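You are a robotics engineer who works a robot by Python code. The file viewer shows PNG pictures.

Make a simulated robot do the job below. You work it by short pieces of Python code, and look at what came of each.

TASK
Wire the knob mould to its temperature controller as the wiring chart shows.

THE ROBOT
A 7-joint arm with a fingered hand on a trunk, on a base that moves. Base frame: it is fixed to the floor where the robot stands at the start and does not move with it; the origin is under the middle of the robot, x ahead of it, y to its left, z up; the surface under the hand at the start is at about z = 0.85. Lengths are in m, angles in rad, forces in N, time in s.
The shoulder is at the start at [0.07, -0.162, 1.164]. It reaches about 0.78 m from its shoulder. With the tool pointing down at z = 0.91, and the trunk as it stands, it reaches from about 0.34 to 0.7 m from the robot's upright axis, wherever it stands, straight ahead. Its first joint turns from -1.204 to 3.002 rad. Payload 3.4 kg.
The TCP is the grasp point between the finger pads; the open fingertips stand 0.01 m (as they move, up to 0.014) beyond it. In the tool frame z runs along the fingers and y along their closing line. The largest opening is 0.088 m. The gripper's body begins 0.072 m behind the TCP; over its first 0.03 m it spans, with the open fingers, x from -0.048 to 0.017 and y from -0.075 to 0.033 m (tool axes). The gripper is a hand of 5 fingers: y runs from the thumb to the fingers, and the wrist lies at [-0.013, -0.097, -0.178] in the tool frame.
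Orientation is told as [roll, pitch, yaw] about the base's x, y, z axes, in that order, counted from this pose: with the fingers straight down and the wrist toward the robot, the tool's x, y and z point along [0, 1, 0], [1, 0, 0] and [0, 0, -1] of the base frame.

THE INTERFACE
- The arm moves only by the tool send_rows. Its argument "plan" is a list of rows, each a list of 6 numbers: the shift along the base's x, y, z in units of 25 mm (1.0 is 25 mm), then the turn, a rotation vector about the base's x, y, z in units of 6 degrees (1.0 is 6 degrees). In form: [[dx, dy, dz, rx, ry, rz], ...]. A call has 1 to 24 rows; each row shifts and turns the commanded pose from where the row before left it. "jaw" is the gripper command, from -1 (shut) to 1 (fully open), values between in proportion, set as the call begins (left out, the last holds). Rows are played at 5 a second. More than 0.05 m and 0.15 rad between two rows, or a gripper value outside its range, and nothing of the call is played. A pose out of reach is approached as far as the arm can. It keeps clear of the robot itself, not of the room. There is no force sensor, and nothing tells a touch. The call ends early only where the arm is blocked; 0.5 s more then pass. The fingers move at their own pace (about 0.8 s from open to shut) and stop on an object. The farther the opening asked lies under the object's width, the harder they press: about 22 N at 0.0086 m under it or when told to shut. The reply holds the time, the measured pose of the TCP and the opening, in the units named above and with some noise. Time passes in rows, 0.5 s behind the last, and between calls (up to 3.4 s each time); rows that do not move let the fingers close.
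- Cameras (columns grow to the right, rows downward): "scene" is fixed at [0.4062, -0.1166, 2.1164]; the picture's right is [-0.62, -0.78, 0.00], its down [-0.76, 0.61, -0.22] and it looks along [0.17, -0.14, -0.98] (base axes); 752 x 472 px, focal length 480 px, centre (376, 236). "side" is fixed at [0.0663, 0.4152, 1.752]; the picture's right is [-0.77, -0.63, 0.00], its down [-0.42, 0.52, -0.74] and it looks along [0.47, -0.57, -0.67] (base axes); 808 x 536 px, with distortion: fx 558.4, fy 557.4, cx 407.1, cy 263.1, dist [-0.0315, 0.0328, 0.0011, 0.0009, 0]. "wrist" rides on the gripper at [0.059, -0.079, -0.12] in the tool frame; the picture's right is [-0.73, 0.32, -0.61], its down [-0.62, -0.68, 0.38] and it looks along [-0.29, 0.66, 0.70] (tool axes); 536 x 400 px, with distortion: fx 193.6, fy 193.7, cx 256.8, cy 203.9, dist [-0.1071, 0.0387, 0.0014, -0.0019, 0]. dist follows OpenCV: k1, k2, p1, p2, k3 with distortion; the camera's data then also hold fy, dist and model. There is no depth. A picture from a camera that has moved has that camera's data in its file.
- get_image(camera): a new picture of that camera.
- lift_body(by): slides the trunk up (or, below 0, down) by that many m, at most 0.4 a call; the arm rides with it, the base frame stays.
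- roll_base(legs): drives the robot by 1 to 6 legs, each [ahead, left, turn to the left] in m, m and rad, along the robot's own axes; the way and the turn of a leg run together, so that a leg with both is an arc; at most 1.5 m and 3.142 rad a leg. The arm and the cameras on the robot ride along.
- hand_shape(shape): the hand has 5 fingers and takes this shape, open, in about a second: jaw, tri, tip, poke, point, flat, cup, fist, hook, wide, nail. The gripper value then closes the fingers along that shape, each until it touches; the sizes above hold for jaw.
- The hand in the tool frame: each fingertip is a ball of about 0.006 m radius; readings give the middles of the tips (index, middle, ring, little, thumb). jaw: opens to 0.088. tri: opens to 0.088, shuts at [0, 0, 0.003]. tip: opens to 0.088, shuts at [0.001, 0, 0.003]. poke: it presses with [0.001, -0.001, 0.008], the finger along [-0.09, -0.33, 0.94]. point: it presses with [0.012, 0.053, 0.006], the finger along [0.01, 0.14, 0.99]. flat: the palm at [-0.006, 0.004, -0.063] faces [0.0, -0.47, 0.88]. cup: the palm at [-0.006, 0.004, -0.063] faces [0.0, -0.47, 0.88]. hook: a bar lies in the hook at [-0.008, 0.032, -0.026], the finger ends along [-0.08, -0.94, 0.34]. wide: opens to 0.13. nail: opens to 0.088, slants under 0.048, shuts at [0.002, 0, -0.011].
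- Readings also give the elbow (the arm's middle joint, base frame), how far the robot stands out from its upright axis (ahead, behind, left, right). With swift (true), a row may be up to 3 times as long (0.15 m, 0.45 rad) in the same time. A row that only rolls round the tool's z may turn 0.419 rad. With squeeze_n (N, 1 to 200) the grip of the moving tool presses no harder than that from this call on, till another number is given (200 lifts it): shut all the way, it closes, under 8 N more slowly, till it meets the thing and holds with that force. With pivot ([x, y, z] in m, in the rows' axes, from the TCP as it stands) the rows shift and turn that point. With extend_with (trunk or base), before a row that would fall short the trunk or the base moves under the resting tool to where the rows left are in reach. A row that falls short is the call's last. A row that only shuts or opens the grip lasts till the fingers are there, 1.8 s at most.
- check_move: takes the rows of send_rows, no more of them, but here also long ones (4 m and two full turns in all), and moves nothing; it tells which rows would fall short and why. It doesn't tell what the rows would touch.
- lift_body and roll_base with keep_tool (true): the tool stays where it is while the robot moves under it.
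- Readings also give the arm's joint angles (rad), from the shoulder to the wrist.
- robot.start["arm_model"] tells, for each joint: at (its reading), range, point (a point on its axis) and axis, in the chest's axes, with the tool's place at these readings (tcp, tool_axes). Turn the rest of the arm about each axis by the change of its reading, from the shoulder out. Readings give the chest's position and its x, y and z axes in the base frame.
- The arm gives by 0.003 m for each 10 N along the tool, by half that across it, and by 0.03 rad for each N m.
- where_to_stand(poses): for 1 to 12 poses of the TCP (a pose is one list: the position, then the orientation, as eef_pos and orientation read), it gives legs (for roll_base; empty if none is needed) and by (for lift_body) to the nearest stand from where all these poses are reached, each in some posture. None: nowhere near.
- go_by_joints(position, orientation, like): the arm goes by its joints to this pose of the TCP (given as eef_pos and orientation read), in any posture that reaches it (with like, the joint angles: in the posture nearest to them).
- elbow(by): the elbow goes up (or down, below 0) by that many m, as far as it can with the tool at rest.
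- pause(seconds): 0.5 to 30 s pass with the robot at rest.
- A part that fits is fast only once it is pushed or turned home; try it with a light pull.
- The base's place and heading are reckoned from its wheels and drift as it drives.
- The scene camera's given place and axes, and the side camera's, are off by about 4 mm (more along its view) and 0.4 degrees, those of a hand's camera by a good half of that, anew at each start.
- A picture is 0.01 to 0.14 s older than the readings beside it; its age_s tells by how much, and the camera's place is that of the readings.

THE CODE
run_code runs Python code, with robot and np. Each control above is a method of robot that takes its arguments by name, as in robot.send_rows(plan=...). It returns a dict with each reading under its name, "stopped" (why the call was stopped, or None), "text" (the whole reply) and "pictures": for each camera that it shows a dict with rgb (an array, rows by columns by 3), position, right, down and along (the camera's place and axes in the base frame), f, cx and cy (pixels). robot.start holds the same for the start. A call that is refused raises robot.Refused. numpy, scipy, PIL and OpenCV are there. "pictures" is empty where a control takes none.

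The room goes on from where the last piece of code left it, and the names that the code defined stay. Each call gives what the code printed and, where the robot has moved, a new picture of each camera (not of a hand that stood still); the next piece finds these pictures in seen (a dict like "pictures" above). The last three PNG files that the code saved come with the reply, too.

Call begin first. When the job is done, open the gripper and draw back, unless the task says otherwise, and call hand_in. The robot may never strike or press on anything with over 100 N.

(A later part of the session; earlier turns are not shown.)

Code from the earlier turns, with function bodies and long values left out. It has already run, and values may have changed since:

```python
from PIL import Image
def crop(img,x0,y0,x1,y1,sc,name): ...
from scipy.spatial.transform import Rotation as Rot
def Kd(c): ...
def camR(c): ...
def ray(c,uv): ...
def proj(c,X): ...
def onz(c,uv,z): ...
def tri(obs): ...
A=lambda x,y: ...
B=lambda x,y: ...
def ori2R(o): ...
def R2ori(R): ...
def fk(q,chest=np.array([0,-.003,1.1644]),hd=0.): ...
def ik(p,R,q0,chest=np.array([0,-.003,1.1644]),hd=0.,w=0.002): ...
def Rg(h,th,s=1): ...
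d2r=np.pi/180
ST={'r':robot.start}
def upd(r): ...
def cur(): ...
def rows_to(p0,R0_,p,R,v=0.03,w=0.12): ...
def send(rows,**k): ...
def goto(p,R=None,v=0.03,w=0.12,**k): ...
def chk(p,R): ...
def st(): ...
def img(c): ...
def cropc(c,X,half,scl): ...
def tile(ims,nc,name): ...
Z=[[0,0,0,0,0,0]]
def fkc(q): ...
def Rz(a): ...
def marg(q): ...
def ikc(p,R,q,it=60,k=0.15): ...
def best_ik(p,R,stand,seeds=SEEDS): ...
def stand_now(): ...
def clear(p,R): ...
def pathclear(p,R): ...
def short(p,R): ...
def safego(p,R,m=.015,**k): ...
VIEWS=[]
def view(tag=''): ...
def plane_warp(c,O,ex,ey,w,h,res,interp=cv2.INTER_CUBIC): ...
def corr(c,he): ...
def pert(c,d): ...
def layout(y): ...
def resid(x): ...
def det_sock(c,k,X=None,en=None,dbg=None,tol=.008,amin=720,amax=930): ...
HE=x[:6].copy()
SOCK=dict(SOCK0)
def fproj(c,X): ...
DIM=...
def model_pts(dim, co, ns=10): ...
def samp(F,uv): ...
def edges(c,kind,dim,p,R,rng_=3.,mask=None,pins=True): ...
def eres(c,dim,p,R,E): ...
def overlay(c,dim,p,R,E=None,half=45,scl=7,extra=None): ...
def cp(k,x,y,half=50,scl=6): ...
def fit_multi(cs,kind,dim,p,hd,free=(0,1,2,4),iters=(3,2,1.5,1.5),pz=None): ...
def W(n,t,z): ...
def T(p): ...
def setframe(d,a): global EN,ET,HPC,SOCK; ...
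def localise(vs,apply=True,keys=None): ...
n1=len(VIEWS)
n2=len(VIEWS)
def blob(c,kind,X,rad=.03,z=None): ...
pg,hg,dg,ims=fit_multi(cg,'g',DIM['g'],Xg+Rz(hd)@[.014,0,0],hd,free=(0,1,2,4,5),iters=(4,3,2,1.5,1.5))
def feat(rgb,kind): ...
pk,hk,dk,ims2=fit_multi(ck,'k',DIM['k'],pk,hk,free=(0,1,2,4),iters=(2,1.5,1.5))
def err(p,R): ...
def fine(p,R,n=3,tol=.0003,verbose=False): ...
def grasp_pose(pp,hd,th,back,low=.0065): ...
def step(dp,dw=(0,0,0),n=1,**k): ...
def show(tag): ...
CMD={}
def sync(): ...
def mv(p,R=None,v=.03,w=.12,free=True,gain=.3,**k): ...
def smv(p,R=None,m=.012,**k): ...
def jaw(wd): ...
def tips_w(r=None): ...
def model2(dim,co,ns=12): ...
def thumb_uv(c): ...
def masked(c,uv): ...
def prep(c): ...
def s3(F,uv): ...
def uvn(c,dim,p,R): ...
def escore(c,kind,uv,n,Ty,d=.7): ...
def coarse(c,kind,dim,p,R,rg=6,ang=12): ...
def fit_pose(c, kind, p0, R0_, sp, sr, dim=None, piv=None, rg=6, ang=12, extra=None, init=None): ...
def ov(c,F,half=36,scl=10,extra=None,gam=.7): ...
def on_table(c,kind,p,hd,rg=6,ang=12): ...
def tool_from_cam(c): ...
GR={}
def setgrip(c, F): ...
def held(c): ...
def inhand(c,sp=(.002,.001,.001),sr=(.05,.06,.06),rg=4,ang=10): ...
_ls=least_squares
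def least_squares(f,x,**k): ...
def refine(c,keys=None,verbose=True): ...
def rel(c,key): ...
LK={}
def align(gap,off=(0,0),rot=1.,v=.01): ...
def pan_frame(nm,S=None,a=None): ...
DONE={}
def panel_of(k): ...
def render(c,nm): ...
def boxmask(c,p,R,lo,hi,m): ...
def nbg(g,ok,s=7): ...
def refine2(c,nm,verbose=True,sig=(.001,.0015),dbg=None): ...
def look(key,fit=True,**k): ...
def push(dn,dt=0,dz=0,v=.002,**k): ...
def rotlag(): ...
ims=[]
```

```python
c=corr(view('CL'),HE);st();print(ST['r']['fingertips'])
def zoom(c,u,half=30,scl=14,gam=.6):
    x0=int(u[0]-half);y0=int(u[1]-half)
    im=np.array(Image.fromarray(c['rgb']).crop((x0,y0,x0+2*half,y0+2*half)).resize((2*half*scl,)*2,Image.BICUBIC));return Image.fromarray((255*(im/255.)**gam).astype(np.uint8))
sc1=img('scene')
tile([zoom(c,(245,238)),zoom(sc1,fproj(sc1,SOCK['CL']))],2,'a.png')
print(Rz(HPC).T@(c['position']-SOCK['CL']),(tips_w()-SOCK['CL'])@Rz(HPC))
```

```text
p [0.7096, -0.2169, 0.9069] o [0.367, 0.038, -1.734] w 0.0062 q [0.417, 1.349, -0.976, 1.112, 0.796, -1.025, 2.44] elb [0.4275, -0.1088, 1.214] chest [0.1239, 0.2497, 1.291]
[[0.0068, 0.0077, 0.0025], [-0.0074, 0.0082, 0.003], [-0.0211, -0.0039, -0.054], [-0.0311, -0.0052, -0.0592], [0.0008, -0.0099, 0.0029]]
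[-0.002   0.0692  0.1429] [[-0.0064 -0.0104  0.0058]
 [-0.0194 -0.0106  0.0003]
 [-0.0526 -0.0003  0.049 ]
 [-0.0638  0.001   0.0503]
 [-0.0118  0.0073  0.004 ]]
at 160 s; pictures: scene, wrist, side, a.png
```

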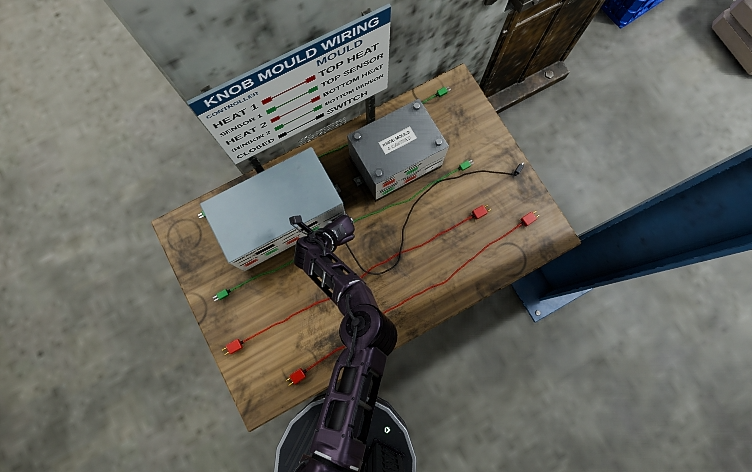

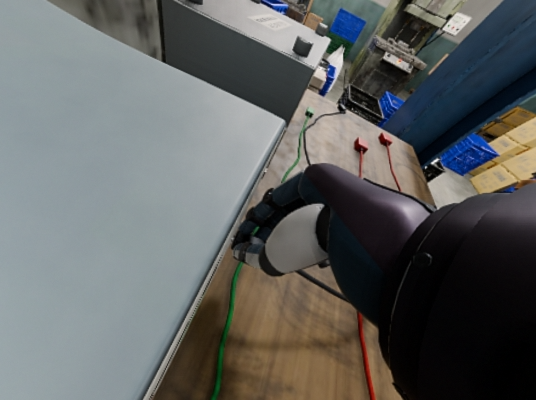

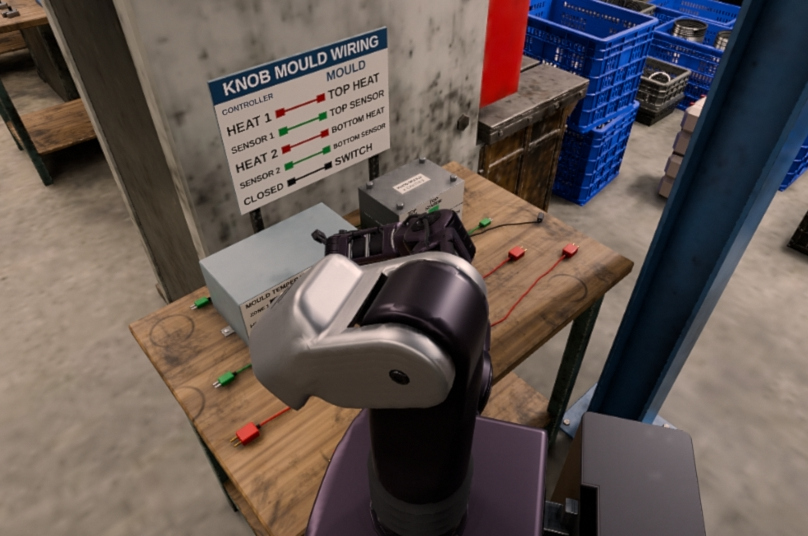

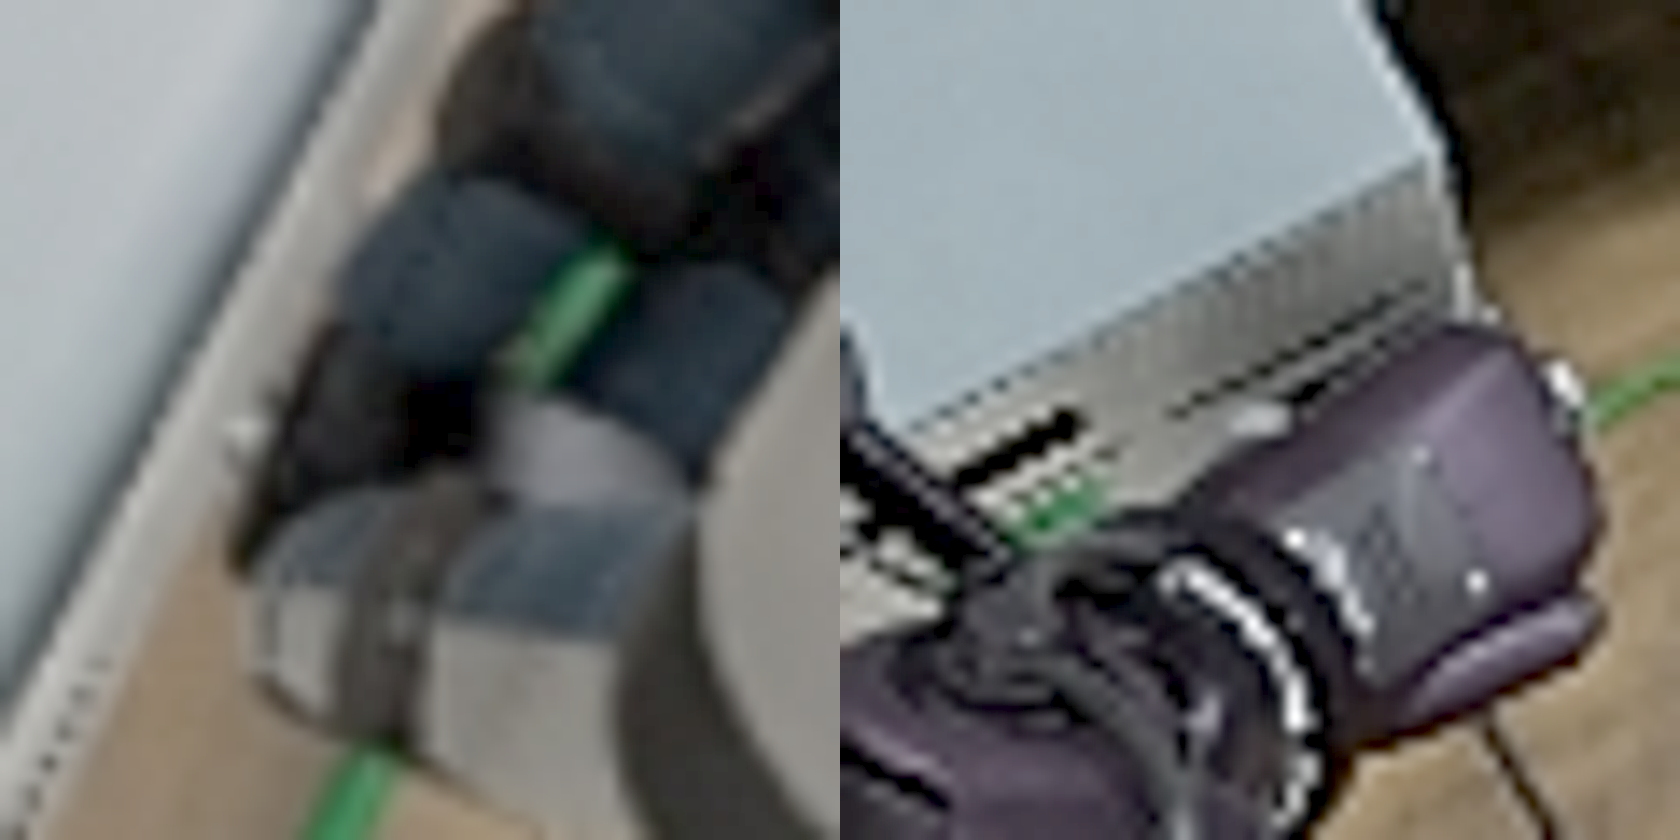

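```python
send(Z*3,jaw=jaw(.023));c0=corr(view('CL'),HE)
push(-.008,v=.003)
def seated(key,kind,c=None,d0=-.001,rg=3):
    c=c or corr(view(key),HE);g=GR.get('kind');GR['kind']=None;c2=refine2(c,panel_of(key));GR['kind']=g;c=c2 or c
    dm=DIM[kind].copy();dm[4]=1e-5
    F=fit_pose(c,kind,SOCK[key]+Rz(HPC)@[d0,0,0],Rz(HPC),[.004,.0007,.0007],[.1,.08,.08],dim=dm,piv=np.zeros(3),rg=rg,ang=6)
    print(key,'face n,t,z',np.round(Rz(HPC).T@(F['p']-SOCK[key])*1000,1),'rpy',np.round(F['d'][3:]/d2r,1),'n',F['n'],'rms',round(F['rms'],2));LK.update(c=c,F=F)
    return ov(c,F,extra=[SOCK[key]])
im=seated('CL','k',d0=-.002)
tile([zoom(c0,(245,238),36,10),im],2,'a.png')
```

```text
panel: tcp corr [-0.8  0.3 -1.8] sd [0.04 0.07 0.23] rot [ 0.5  3.6 -1.8] n 3842 s 0.036 corr 0.99
CL face n,t,z [-1.5 -0.7 -0.3] rpy [-2.2 -2.1  2.3] n 63 rms 0.3
at 164 s; pictures: scene, wrist, side, a.png
```

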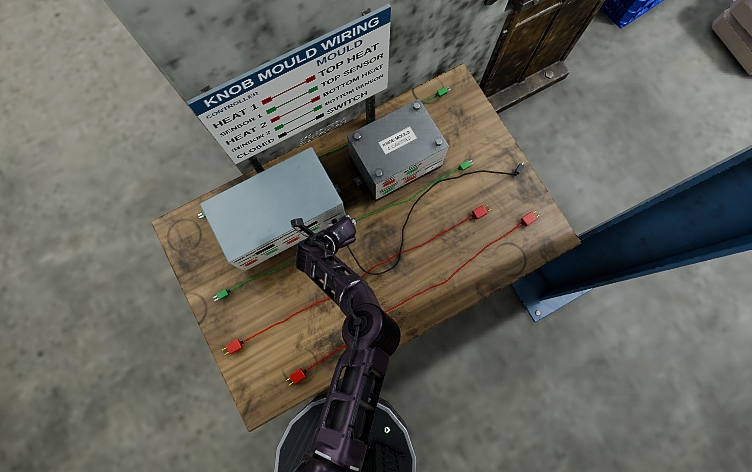

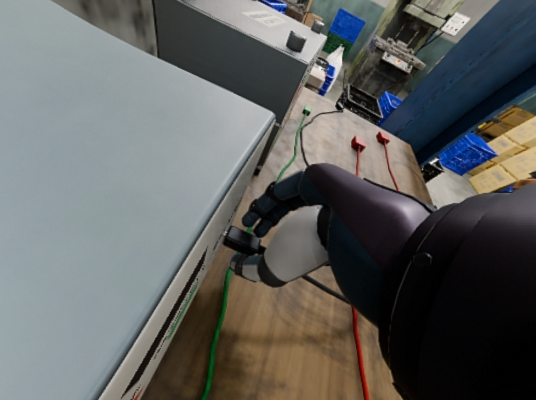

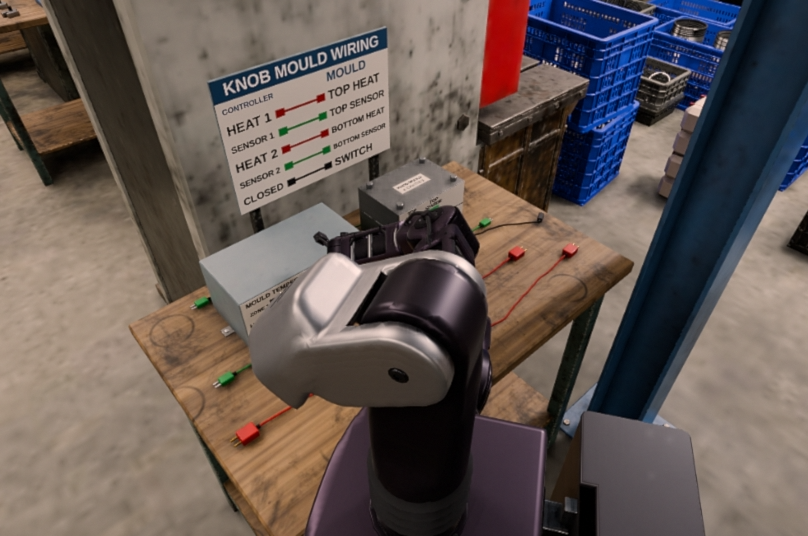

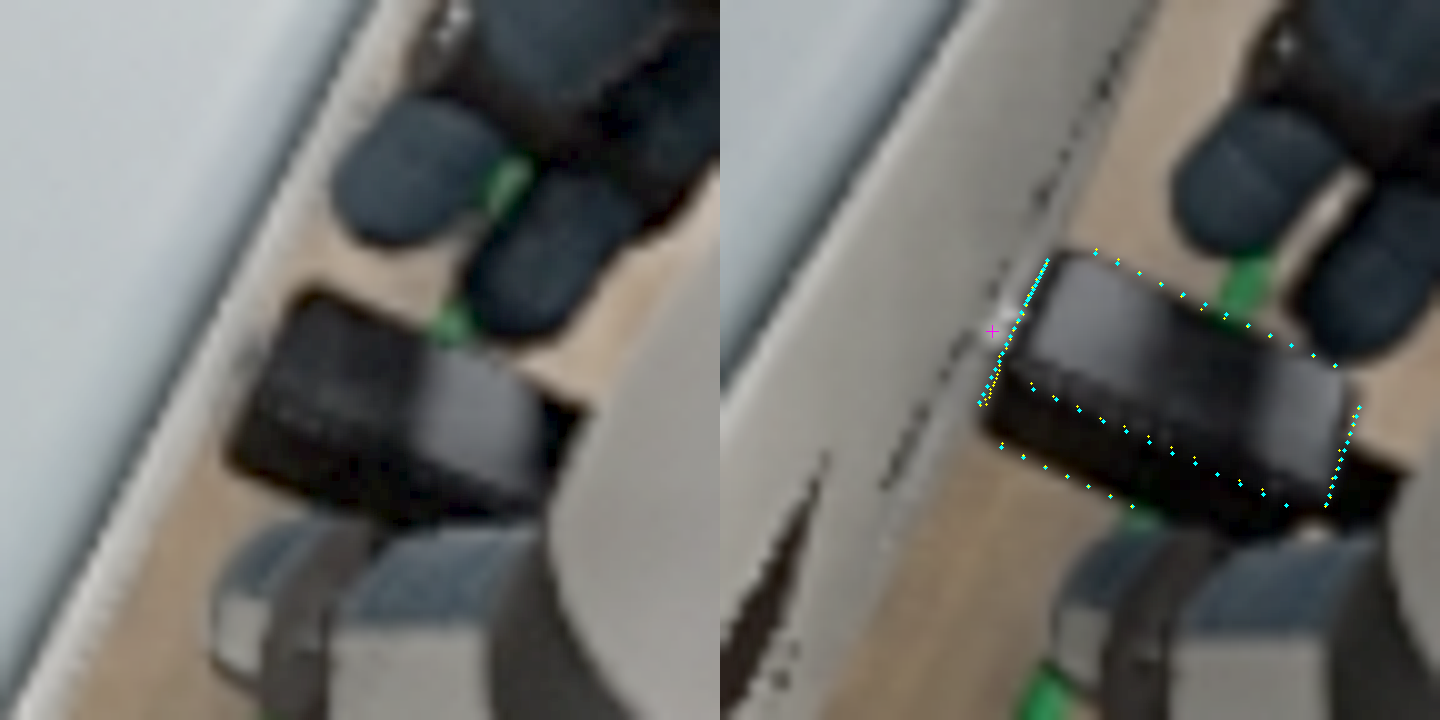

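```python
def tcp_true(c=None):
    c=c or LK['c'];return tool_from_cam(c)[0]+Rz(HPC)@c.get('dtcp',np.zeros(3))
d=Rz(HPC).T@(tcp_true()-LK['F']['p']);print(d*1000)
push(-.0185-d[0],0-d[1],.004-d[2]);im0=seated('CL','k',d0=-.0015);print(Rz(HPC).T@(tcp_true()-LK['F']['p'])*1000)
send(Z*4,jaw=-1,squeeze_n=12);ims=[im0,seated('CL','k',d0=-.0015)]
for i in range(3):
    push(.002);ims.append(seated('CL','k',d0=-.001));print('lag',np.round(Rz(HPC).T@(CMD['p']-cur()[0])*1000,1),'tcp',np.round(Rz(HPC).T@(tcp_true()-SOCK['CL'])*1000,1))
tile([i.resize((540,540)) for i in ims],3,'a.png')
```

```text
[-20.6608  -1.5603   2.5805]
panel: tcp corr [-0.3  0.6 -1.3] sd [0.06 0.09 0.35] rot [0.5 1.5 0.2] n 2544 s 0.043 corr 0.99
CL face n,t,z [-1.4 -0.4 -0.4] rpy [-3.8  0.8  0.6] n 61 rms 0.42
[-17.6888   0.3992   4.8268]
panel: tcp corr [-0.3  0.6 -1.5] sd [0.05 0.09 0.33] rot [0.4 1.4 0.3] n 2626 s 0.041 corr 0.99
CL face n,t,z [-1.7  0.  -0.2] rpy [-4.3  0.1 -1.5] n 43 rms 0.3
panel: tcp corr [ 0.3  1.5 -1.1] sd [0.06 0.1  0.4 ] rot [0.9 1.6 0.4] n 2193 s 0.044 corr 0.99
CL face n,t,z [-1.7 -0.2  0. ] rpy [-5.7  0.6  0.4] n 38 rms 0.26
lag [0.1 0.8 0.5] tcp [-18.   0.   5.]
panel: tcp corr [ 0.4  1.1 -0.5] sd [0.06 0.11 0.46] rot [ 0.6  0.  -0.4] n 1751 s 0.045 corr 0.99
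CL face n,t,z [-1.5 -0.2 -0. ] rpy [-5.9  0.3  1.8] n 39 rms 0.38
lag [ 1.5  1.7 -0. ] tcp [-17.3  -1.4   6.1]
panel: tcp corr [ 0.6 -0.1  0.1] sd [0.09 0.16 0.64] rot [ 0.  -0.2  0.1] n 1060 s 0.056 corr 0.97
CL face n,t,z [-1.2 -0.7  0.2] rpy [-4.5  1.8  1.1] n 41 rms 0.25
lag [ 1.7  2.3 -0.3] tcp [-15.3  -3.2   7. ]
at 171 s; pictures: scene, wrist, side, a.png
```

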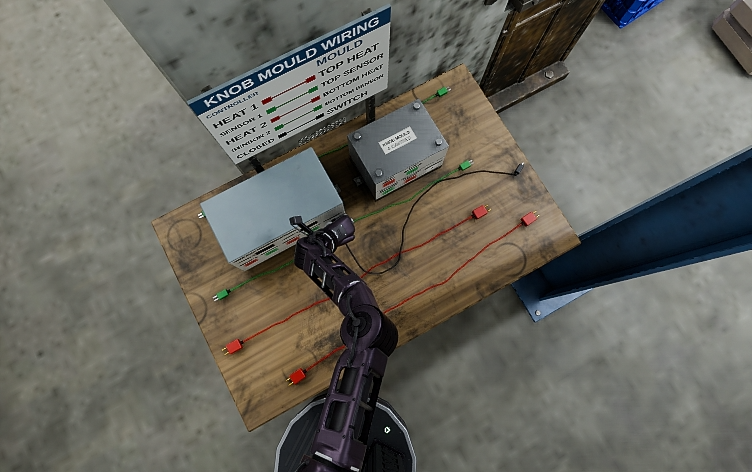

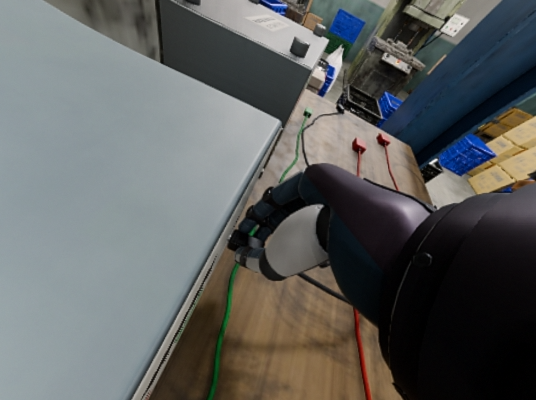

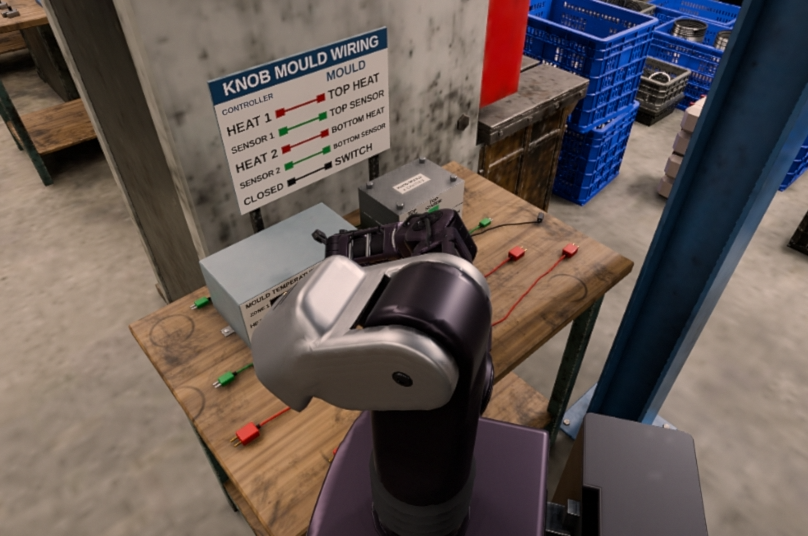

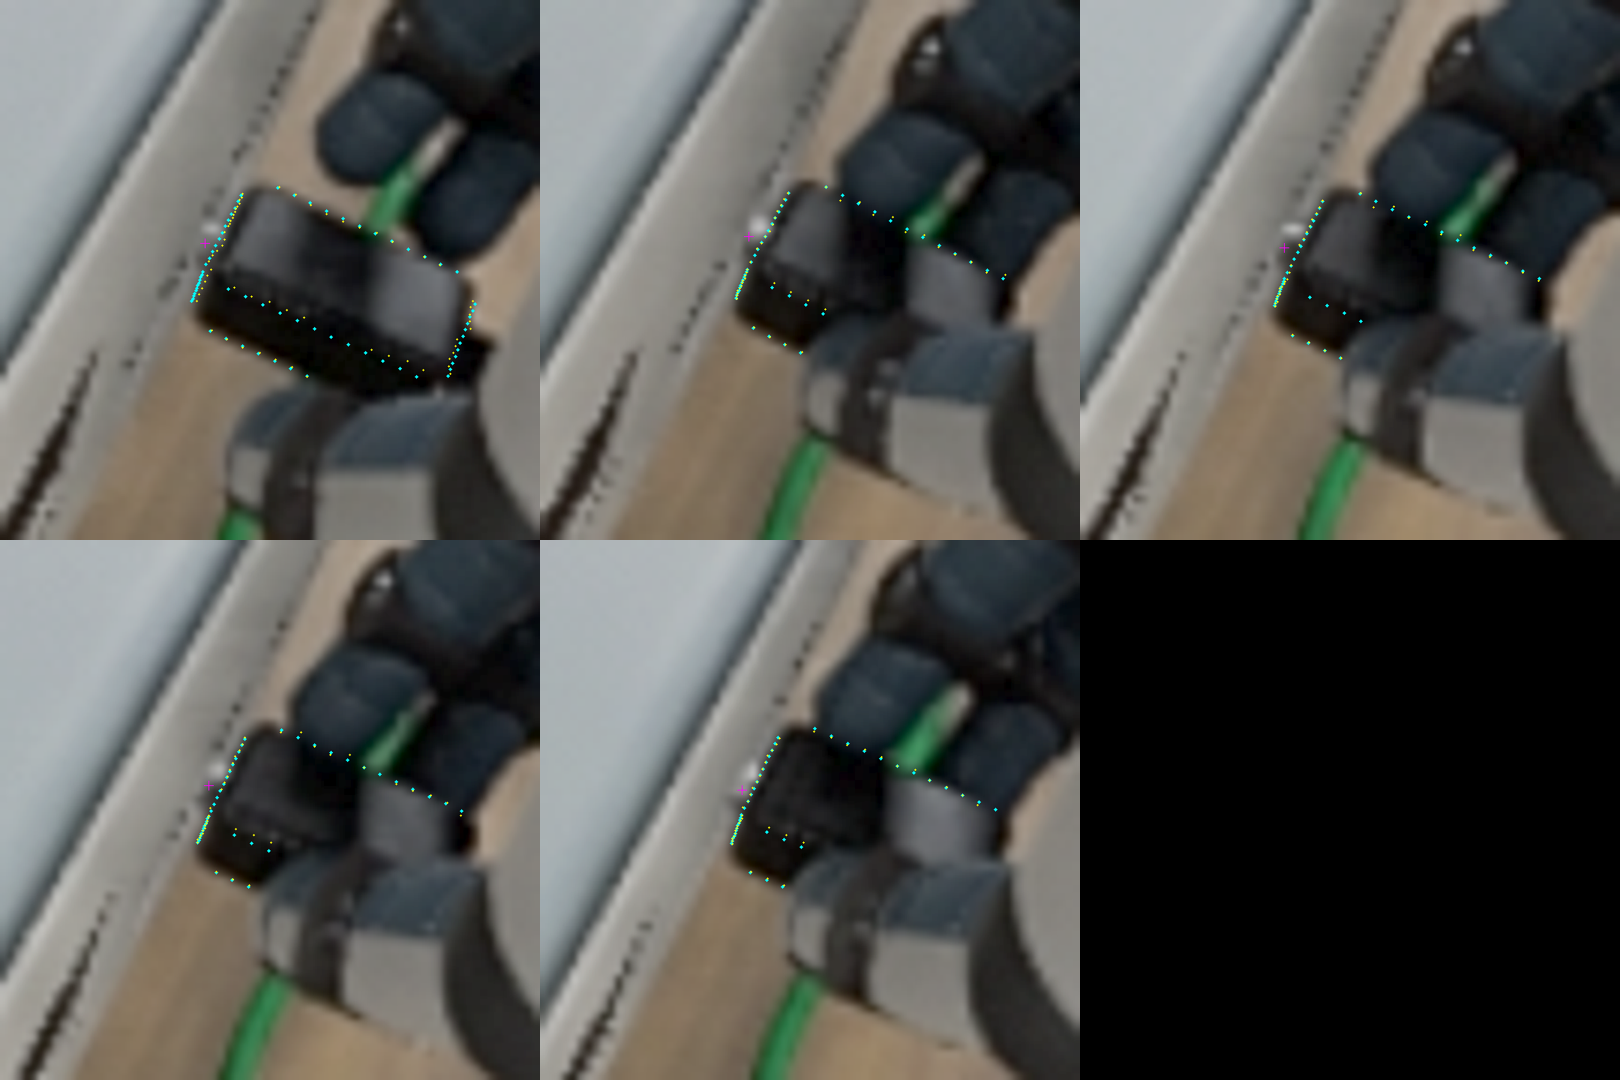

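```python
def rep(key,kind,d0=-.0012):
    im=seated(key,kind,d0=d0);print('   lag',np.round(Rz(HPC).T@(CMD['p']-cur()[0])*1000,1),'tcp',np.round(Rz(HPC).T@(tcp_true()-SOCK[key])*1000,1),'w',ST['r']['width']);return im.resize((480,480))
ims=[]
push(0,squeeze_n=18);
for i in range(2): push(.0015,0,-.0005);ims.append(rep('CL','k'))
push(-.005,squeeze_n=10);ims.append(rep('CL','k'))
for i in range(3): push(-.0015);ims.append(rep('CL','k'))
tile(ims,3,'a.png')
```

```text
panel: tcp corr [ 0.2 -1.1 -0.5] sd [0.12 0.21 0.76] rot [-0.3 -0.3 -0.6] n 606 s 0.053 corr 0.95
CL face n,t,z [-0.8  0.  -0.1] rpy [-5.  -1.9  3.4] n 40 rms 0.27
   lag [ 2.8  2.5 -1.7] tcp [-15.4  -4.3   7.3] w 0.0079
panel: tcp corr [0.5 0.2 0.2] sd [0.15 0.37 0.91] rot [ 0.  -0.2  0.2] n 180 s 0.06 corr 0.83
CL face n,t,z [-0.7 -0.8  0.3] rpy [-2.9 -1.9  3.5] n 38 rms 0.3
   lag [ 2.6  2.7 -0.5] tcp [-13.2  -3.2   6.3] w 0.0079
panel: tcp corr [ 1.2  0.4 -0.4] sd [0.09 0.15 0.6 ] rot [ 0.1 -0.6  0.3] n 1157 s 0.055 corr 0.98
CL face n,t,z [-0.6 -0.3  0.1] rpy [-4.4  0.8 -0.2] n 39 rms 0.28
   lag [0.3 1.6 0.7] tcp [-15.3  -2.    4.6] w 0.0081
panel: tcp corr [-0.7  0.1 -0.5] sd [0.07 0.12 0.46] rot [ 0.4  0.9 -0.4] n 1687 s 0.046 corr 0.99
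CL face n,t,z [-0.5 -0.4  0.1] rpy [-5.4  0.1 -0.6] n 40 rms 0.31
   lag [-0.3  0.3 -0.1] tcp [-18.1  -0.9   5.2] w 0.0079
panel: tcp corr [-0.7  0.1 -1. ] sd [0.06 0.11 0.42] rot [ 0.4  1.3 -0.4] n 2002 s 0.044 corr 0.99
CL face n,t,z [-0.6 -0.  -0.1] rpy [-6.7 -0.1 -1.3] n 39 rms 0.25
   lag [-2.   0.5  1.4] tcp [-17.9  -1.1   3.2] w 0.0079
panel: tcp corr [ 0.7  0.7 -0.6] sd [0.06 0.1  0.38] rot [ 0.6  1.5 -0.5] n 2240 s 0.043 corr 0.99
CL face n,t,z [-0.7  0.2 -0.2] rpy [-4.8 -0.9 -2.1] n 42 rms 0.34
   lag [-3.2  0.5  1.6] tcp [-16.7  -0.5   3.4] w 0.008
at 178 s; pictures: scene, wrist, side, a.png
```

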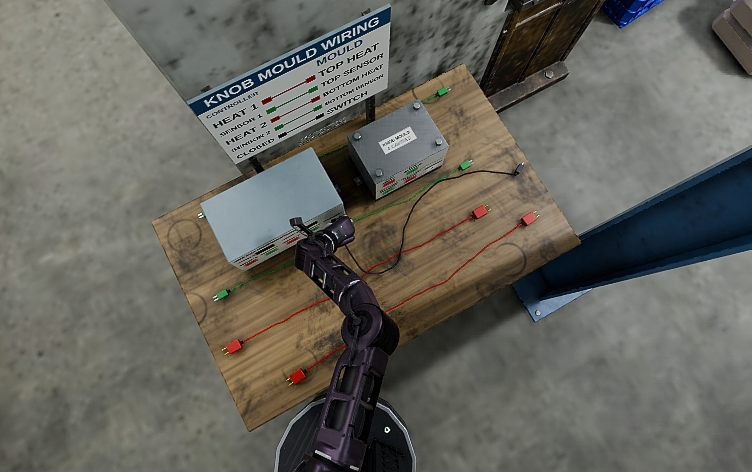

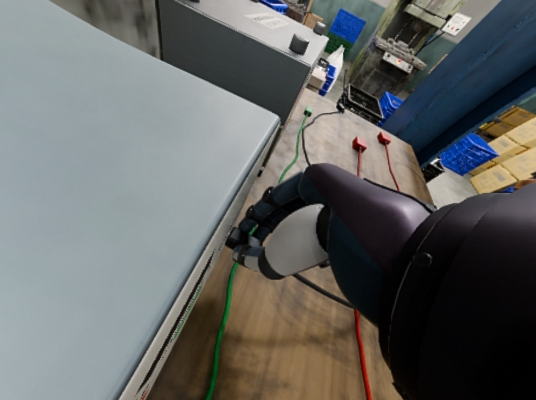

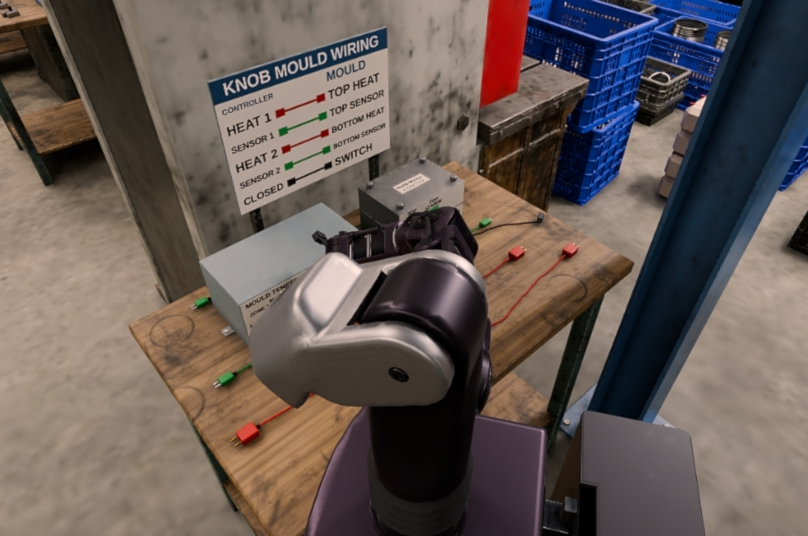

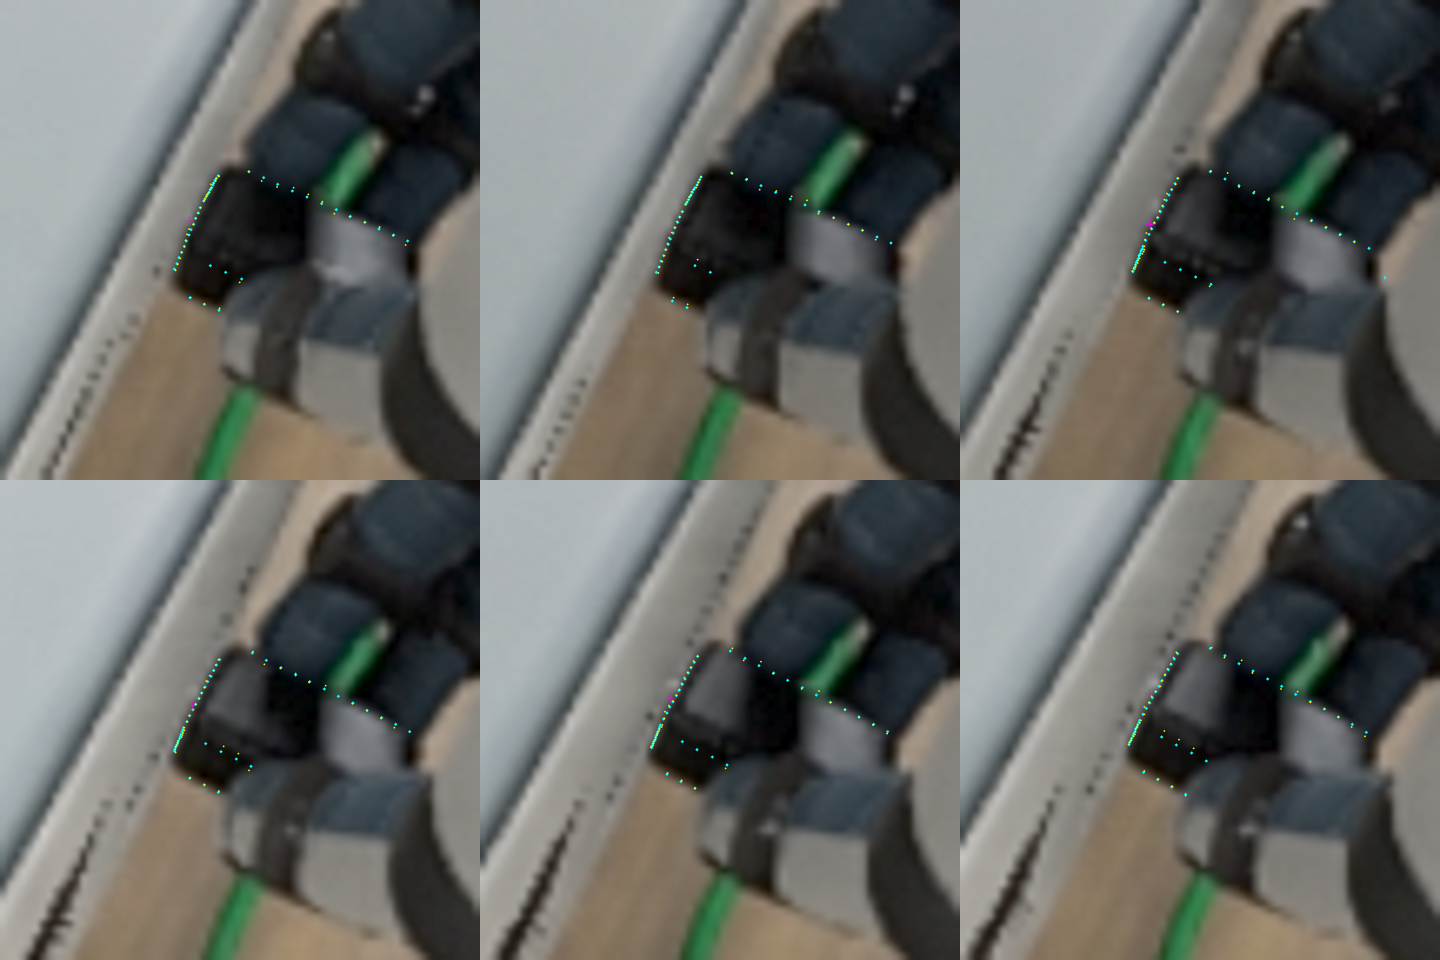

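```python
push(.003);send(Z*3,jaw=jaw(.023));push(-.004);ims=[rep('CL','k',-.0006)]
d=Rz(HPC).T@(tcp_true()-LK['F']['p']);push(-.0195-d[0],.0005-d[1],.003-d[2])
send(Z*4,jaw=-1,squeeze_n=20);ims.append(rep('CL','k',-.0006))
for i in range(3): push(.0025,.0005,-.0003);ims.append(rep('CL','k',-.0006))
push(-.003);send(Z*3,jaw=jaw(.023));push(-.008);ims.append(rep('CL','k',-.0006))
tile(ims,3,'a.png')
```

```text
panel: tcp corr [-0.3 -0.2 -1.2] sd [0.05 0.08 0.28] rot [ 0.5  3.2 -0.1] n 3264 s 0.041 corr 0.99
CL face n,t,z [-0.3 -0.3 -0.4] rpy [-1.8 -1.2 -2.2] n 58 rms 0.32
   lag [-1.6  1.   0.9] tcp [-20.4  -1.9   3.5] w 0.0225
panel: tcp corr [ 0.6  1.1 -0.9] sd [0.05 0.08 0.27] rot [0.9 2.9 0.1] n 3252 s 0.038 corr 0.99
CL face n,t,z [-0.8  0.3 -0.3] rpy [-7.3  0.5 -1.6] n 39 rms 0.2
   lag [-1.2  2.2  0.2] tcp [-19.3   0.3   3.5] w 0.0082
panel: tcp corr [ 0.4  0.5 -1.5] sd [0.05 0.09 0.34] rot [ 0.7  2.  -1.3] n 2791 s 0.043 corr 0.99
CL face n,t,z [-0.7 -0.3 -0.1] rpy [-5.4  1.5 -1.4] n 44 rms 0.32
   lag [ 0.3  2.7 -0.3] tcp [-18.5  -0.3   3.1] w 0.0077
panel: tcp corr [ 0.5 -0.4 -0.9] sd [0.06 0.1  0.37] rot [ 0.6  1.1 -0.1] n 2239 s 0.042 corr 0.99
CL face n,t,z [-0.6 -0.3 -0.1] rpy [-5.2  1.5 -1.2] n 46 rms 0.38
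   lag [2.  3.1 0.2] tcp [-17.7  -1.1   2.9] w 0.0078
panel: tcp corr [ 0.3  0.2 -1.3] sd [0.06 0.11 0.42] rot [ 0.4  0.7 -0.2] n 1916 s 0.044 corr 0.99
CL face n,t,z [-0.3 -0.1 -0.2] rpy [-5.9 -0.3  0.1] n 44 rms 0.37
   lag [4.  3.6 0.3] tcp [-17.3  -0.5   2.1] w 0.0078
panel: tcp corr [ 1.  -0.5 -0.9] sd [0.03 0.06 0.19] rot [-0.   2.4  0.1] n 4636 s 0.033 corr 0.99
CL face n,t,z [-0.3 -0.4 -0.2] rpy [-1.1 -4.1 -0.4] n 80 rms 0.3
   lag [-2.6  0.5  0.2] tcp [-21.    1.9   2.7] w 0.0252
at 193 s; pictures: scene, wrist, side, a.png
```

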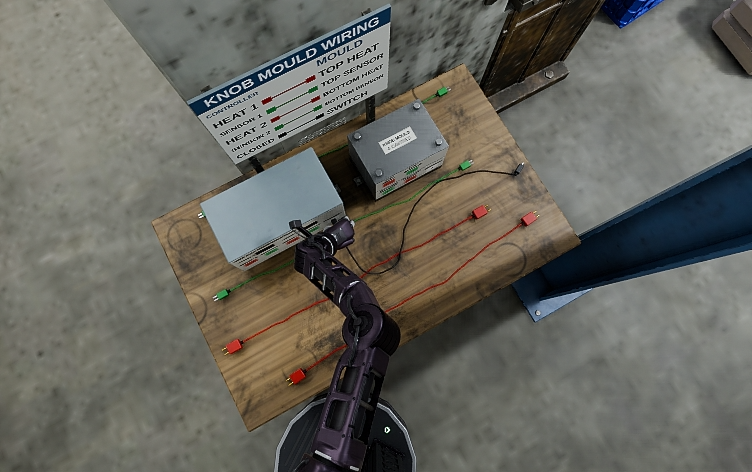

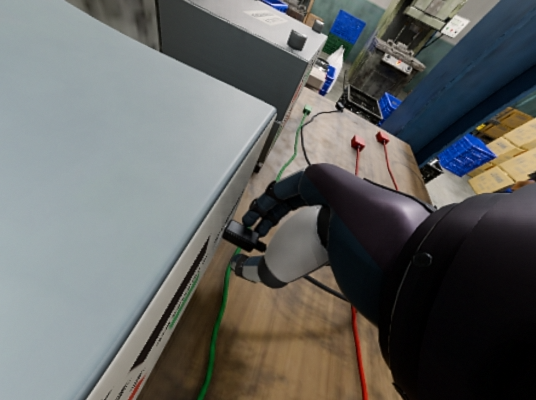

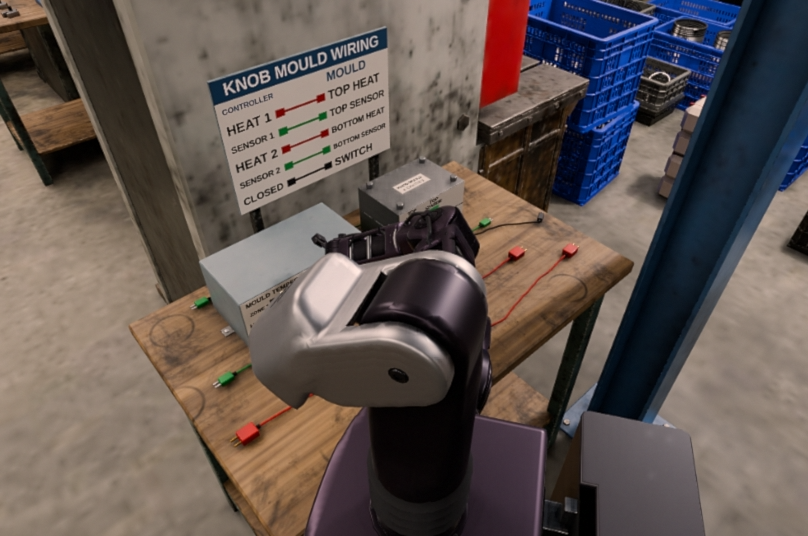

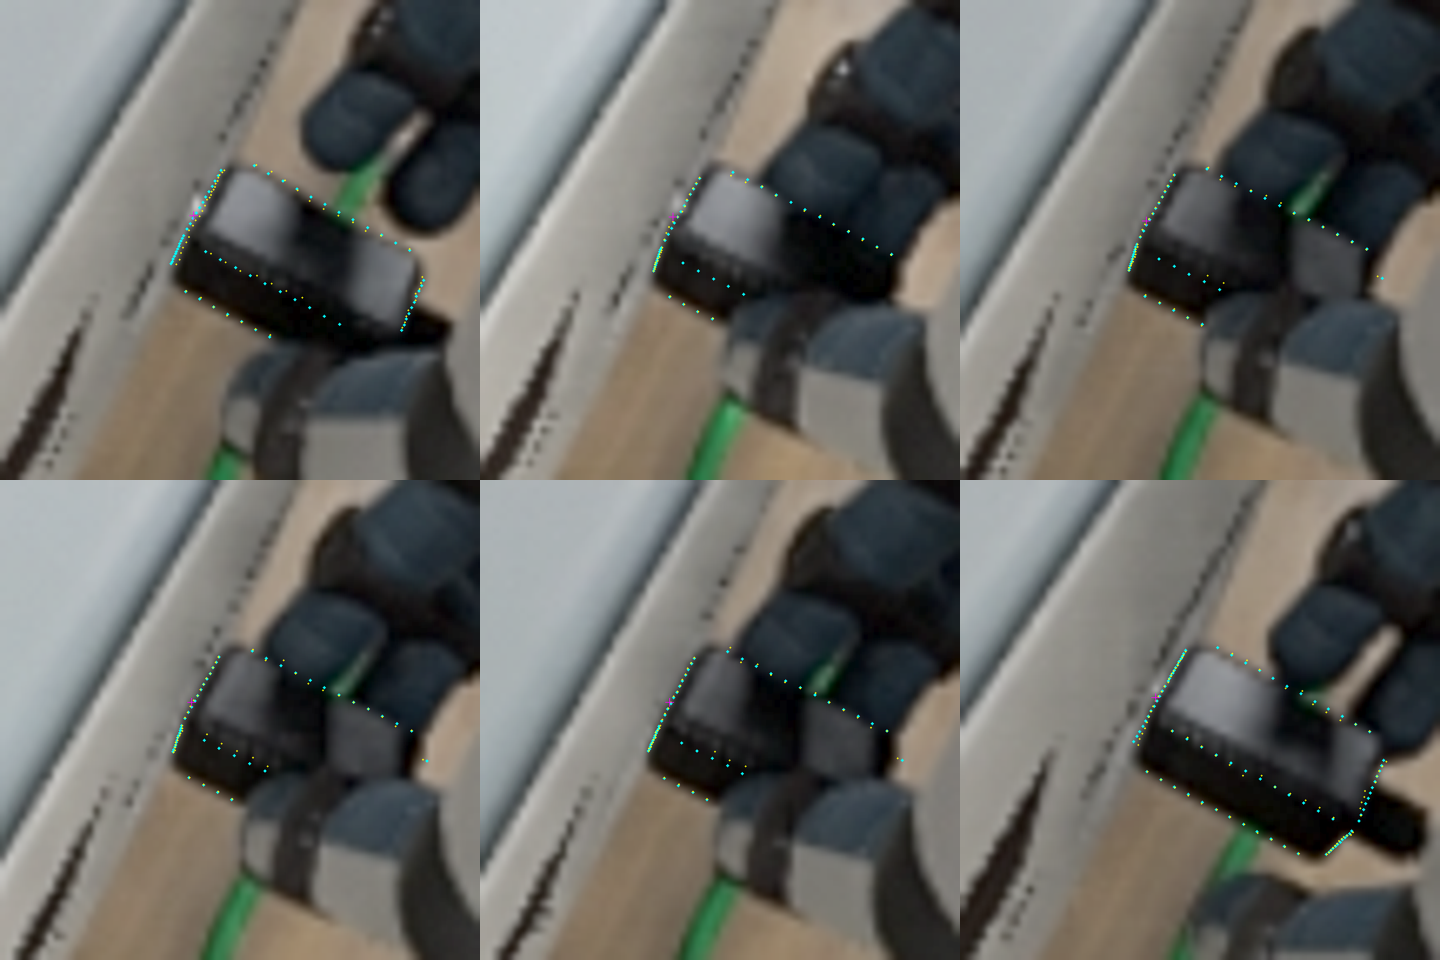

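```python
DONE['CL']='k';GR['kind']=None
push(0,0,.03,v=.01);push(-.04,.02,.01,v=.015);sync()
for i in range(n2,len(VIEWS)):
    v=VIEWS[i]
    if v['tag']!='L': continue
    p=np.array(v['r']['eef_pos'])
    if p[2]>.91 or (i>n2+9 and v['r']['width']<.02): continue
    print(i,p,v['r']['width'],end=' ');refine2(corr(v,HE),'ctl')
for i,v in enumerate(VIEWS):
    if v['tag']=='CL' and i<len(VIEWS):
        c=refine2(corr(v,HE),'ctl',verbose=False)
        if c is not None: print(i,np.round(Rz(HPC).T@(tcp_true(c)-SOCK['CL'])*1000,1),end='; ')
        if v['r']['t']>161: break
```

```text
22 [ 0.6699 -0.005   0.9049] 0.0225 panel: tcp corr [ 0.6 -0.4 -1.1] sd [0.03 0.02 0.03] rot [0.2 2.1 0.1] n 19704 s 0.033 corr 0.99
23 [ 0.6744 -0.0262  0.9011] 0.0225 panel: tcp corr [ 1.1  0.2 -0.4] sd [0.04 0.04 0.05] rot [0.5 2.4 1.1] n 12004 s 0.025 corr 1.0
24 [0.6941 0.02   0.8999] 0.0225 panel: tcp corr [-0.2  1.8 -0.3] sd [0.08 0.07 0.07] rot [1.6 1.1 0.7] n 4930 s 0.034 corr 0.99
25 [0.7318 0.1259 0.8999] 0.0225 panel: tcp corr [-0.8  1.3 -1.5] sd [0.21 0.3  0.15] rot [ 2.5  0.7 -1.8] n 3630 s 0.033 corr 0.99
26 [0.7506 0.1482 0.8841] 0.0225 panel not seen
27 [0.7189 0.1129 0.8855] 0.0225 panel: tcp corr [ 0.3 -0.3 -0.3] sd [0.31 0.26 0.13] rot [0.4 0.1 0.3] n 2056 s 0.024 corr 0.99
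28 [0.6836 0.0213 0.8881] 0.0225 panel: tcp corr [-0.   1.3 -0.6] sd [0.07 0.04 0.07] rot [0.2 1.6 1.5] n 11393 s 0.031 corr 0.99
29 [0.684  0.0198 0.8632] 0.0246 panel: tcp corr [ 0.2  1.8 -0.3] sd [0.06 0.03 0.05] rot [-1.6  4.6  2.6] n 21376 s 0.031 corr 0.99
30 [0.6838 0.0195 0.863 ] 0.0078 panel: tcp corr [ 0.2  1.8 -0.4] sd [0.06 0.03 0.05] rot [-1.6  4.5  2.6] n 21475 s 0.032 corr 0.99
50 [0.6798 0.0206 0.8623] 0.0232 panel: tcp corr [-0.5  0.9 -0.7] sd [0.06 0.02 0.05] rot [-0.2  3.   2.5] n 21266 s 0.028 corr 0.99
51 [0.6809 0.0208 0.8636] 0.0232 panel: tcp corr [ 0.9  1.  -1.7] sd [0.06 0.03 0.06] rot [-0.7  4.   1.9] n 20885 s 0.03 corr 0.99
55 [-83.7   1.3   3.5]; 56 [-52.5  -1.    6.5]; 57 [-38.    0.    6.3]; 58 [-38.1  -0.    6.5]; 59 [-32.   -1.7   7. ]; 60 [-26.9  -0.2   6.5]; 61 [-26.2   0.3   4.5]; 62 [-24.1  -3.1   5.1]; 63 [-21.5  -3.7   2.9]; 64 [-20.6  -2.5   4.5]; 65 [-19.8  -3.5   6.4]; 66 [-13.6  -2.6   5.6]; 67 [-13.2  -2.3   6. ];
at 195 s; pictures: scene, wrist, side
```

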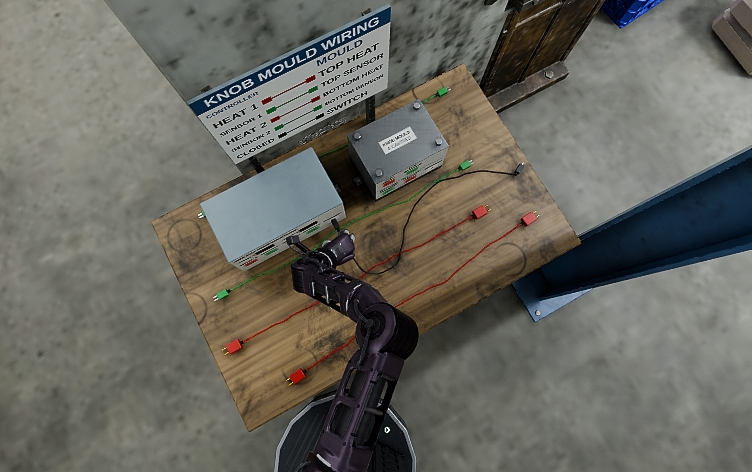

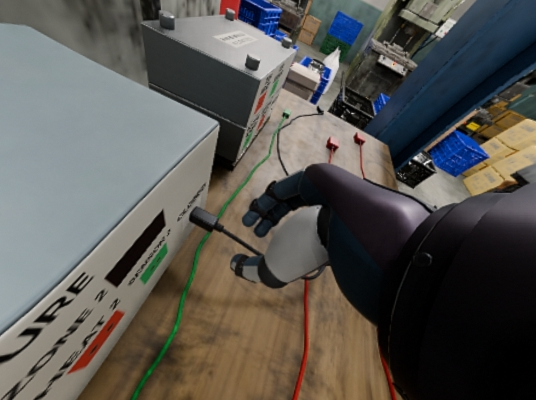

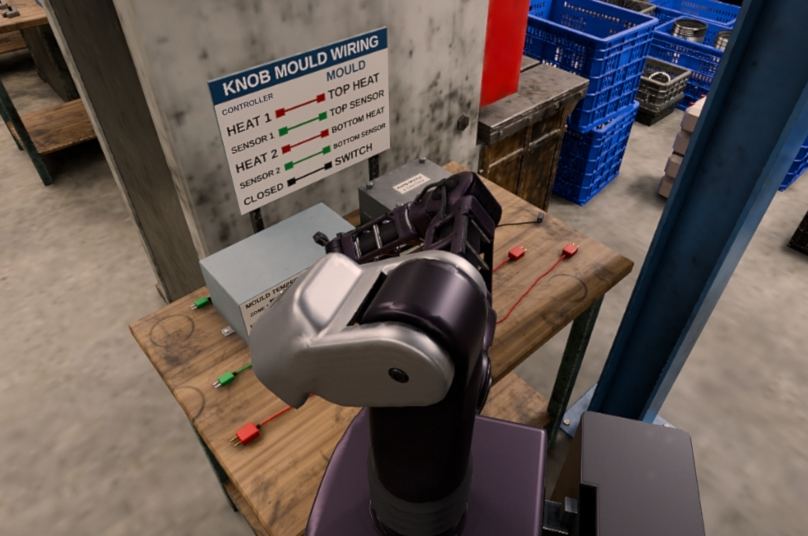

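```python
def fit_views(cs,kind,dim,p,hd,free=(0,1,2),iters=(1.6,1.3,1.1,1.1),sd=.00015):
    dim=dim.copy();p=np.array(p,float);free=list(free);d0=dim.copy()
    for it,rr in enumerate(iters):
        R=Rz(hd);Es=[]
        for c in cs:
            Pn,uv,n,Ty,ok=uvn(c,dim,p,R);I=np.where(ok)[0];ss=np.arange(-rr,rr+.01,.1)
            g=escore(c,kind,uv[I,None]+ss[None,:,None]*n[I,None],n[I,None],Ty[I],.55);j=np.argmax(g,1);gm=g.max(1);good=(gm>1.3)&(j>0)&(j<len(ss)-1)
            I=I[good];Es.append((I,uv[I]+ss[j[good],None]*n[I],n[I],np.minimum(gm[good]/3.5,1)*np.where(Ty[I]==3,.4,1)*np.where(Ty[I]==1,.7 if kind!='k' else .35,1)))
        def f(x):
            dm=dim.copy();dm[free]=x[4:];R=Rz(x[3]);out=[]
            for c,(I,tg,nn,w) in zip(cs,Es):
                Pn=model2(dm,R.T@(c['position']-x[:3]))[0][I];out.append(((fproj(c,x[:3]+Pn@R.T)-tg)*nn).sum(1)*w/.3)
            return np.concatenate(out)
        s=_ls(f,np.r_[p,hd,dim[free]],loss='cauchy',x_scale=.001);p=s.x[:3];hd=s.x[3];dim[free]=s.x[4:]
    print('p',p,'hd',round(hd/d2r,1),'dim',dim*1000,'rms',np.sqrt(np.mean(s.fun**2))*.3)
    return p,hd,dim,[ov(c,dict(p=p,R=Rz(hd),dim=dim,E=[(0,t) for t in E[1]]),scl=5) for c,E in zip(cs,Es)]
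RC={i:refine2(corr(VIEWS[i],HE),'ctl',verbose=False) for i in (n1+1,n1+4,22,23,24,25,27,28,29,50)}
a=fit_views([RC[i] for i in(n1+1,n1+4,22,23,24,28,29)],'k',DIM['k'],pk+[0,0,-.001],hk)
b=fit_views([RC[i] for i in(n1+1,23,24,25,27,28,29,50)],'g',DIM['g'],pg+[0,.001,-.001],hg,free=(0,1,2,4))
tile(a[3]+b[3],5,'a.png')
```

```text
p [0.6862 0.0382 0.8582] hd 78.8 dim [27.1589 13.316  13.5513  2.     10.2     0.      2.6     2.6   ] rms 0.2792937932270388
p [0.7525 0.1428 0.8578] hd 80.3 dim [27.1875 16.9135 12.1326  1.5    12.8517  3.988   1.6     0.5   ] rms 0.26188962620693357
at 195 s; pictures: a.png
```

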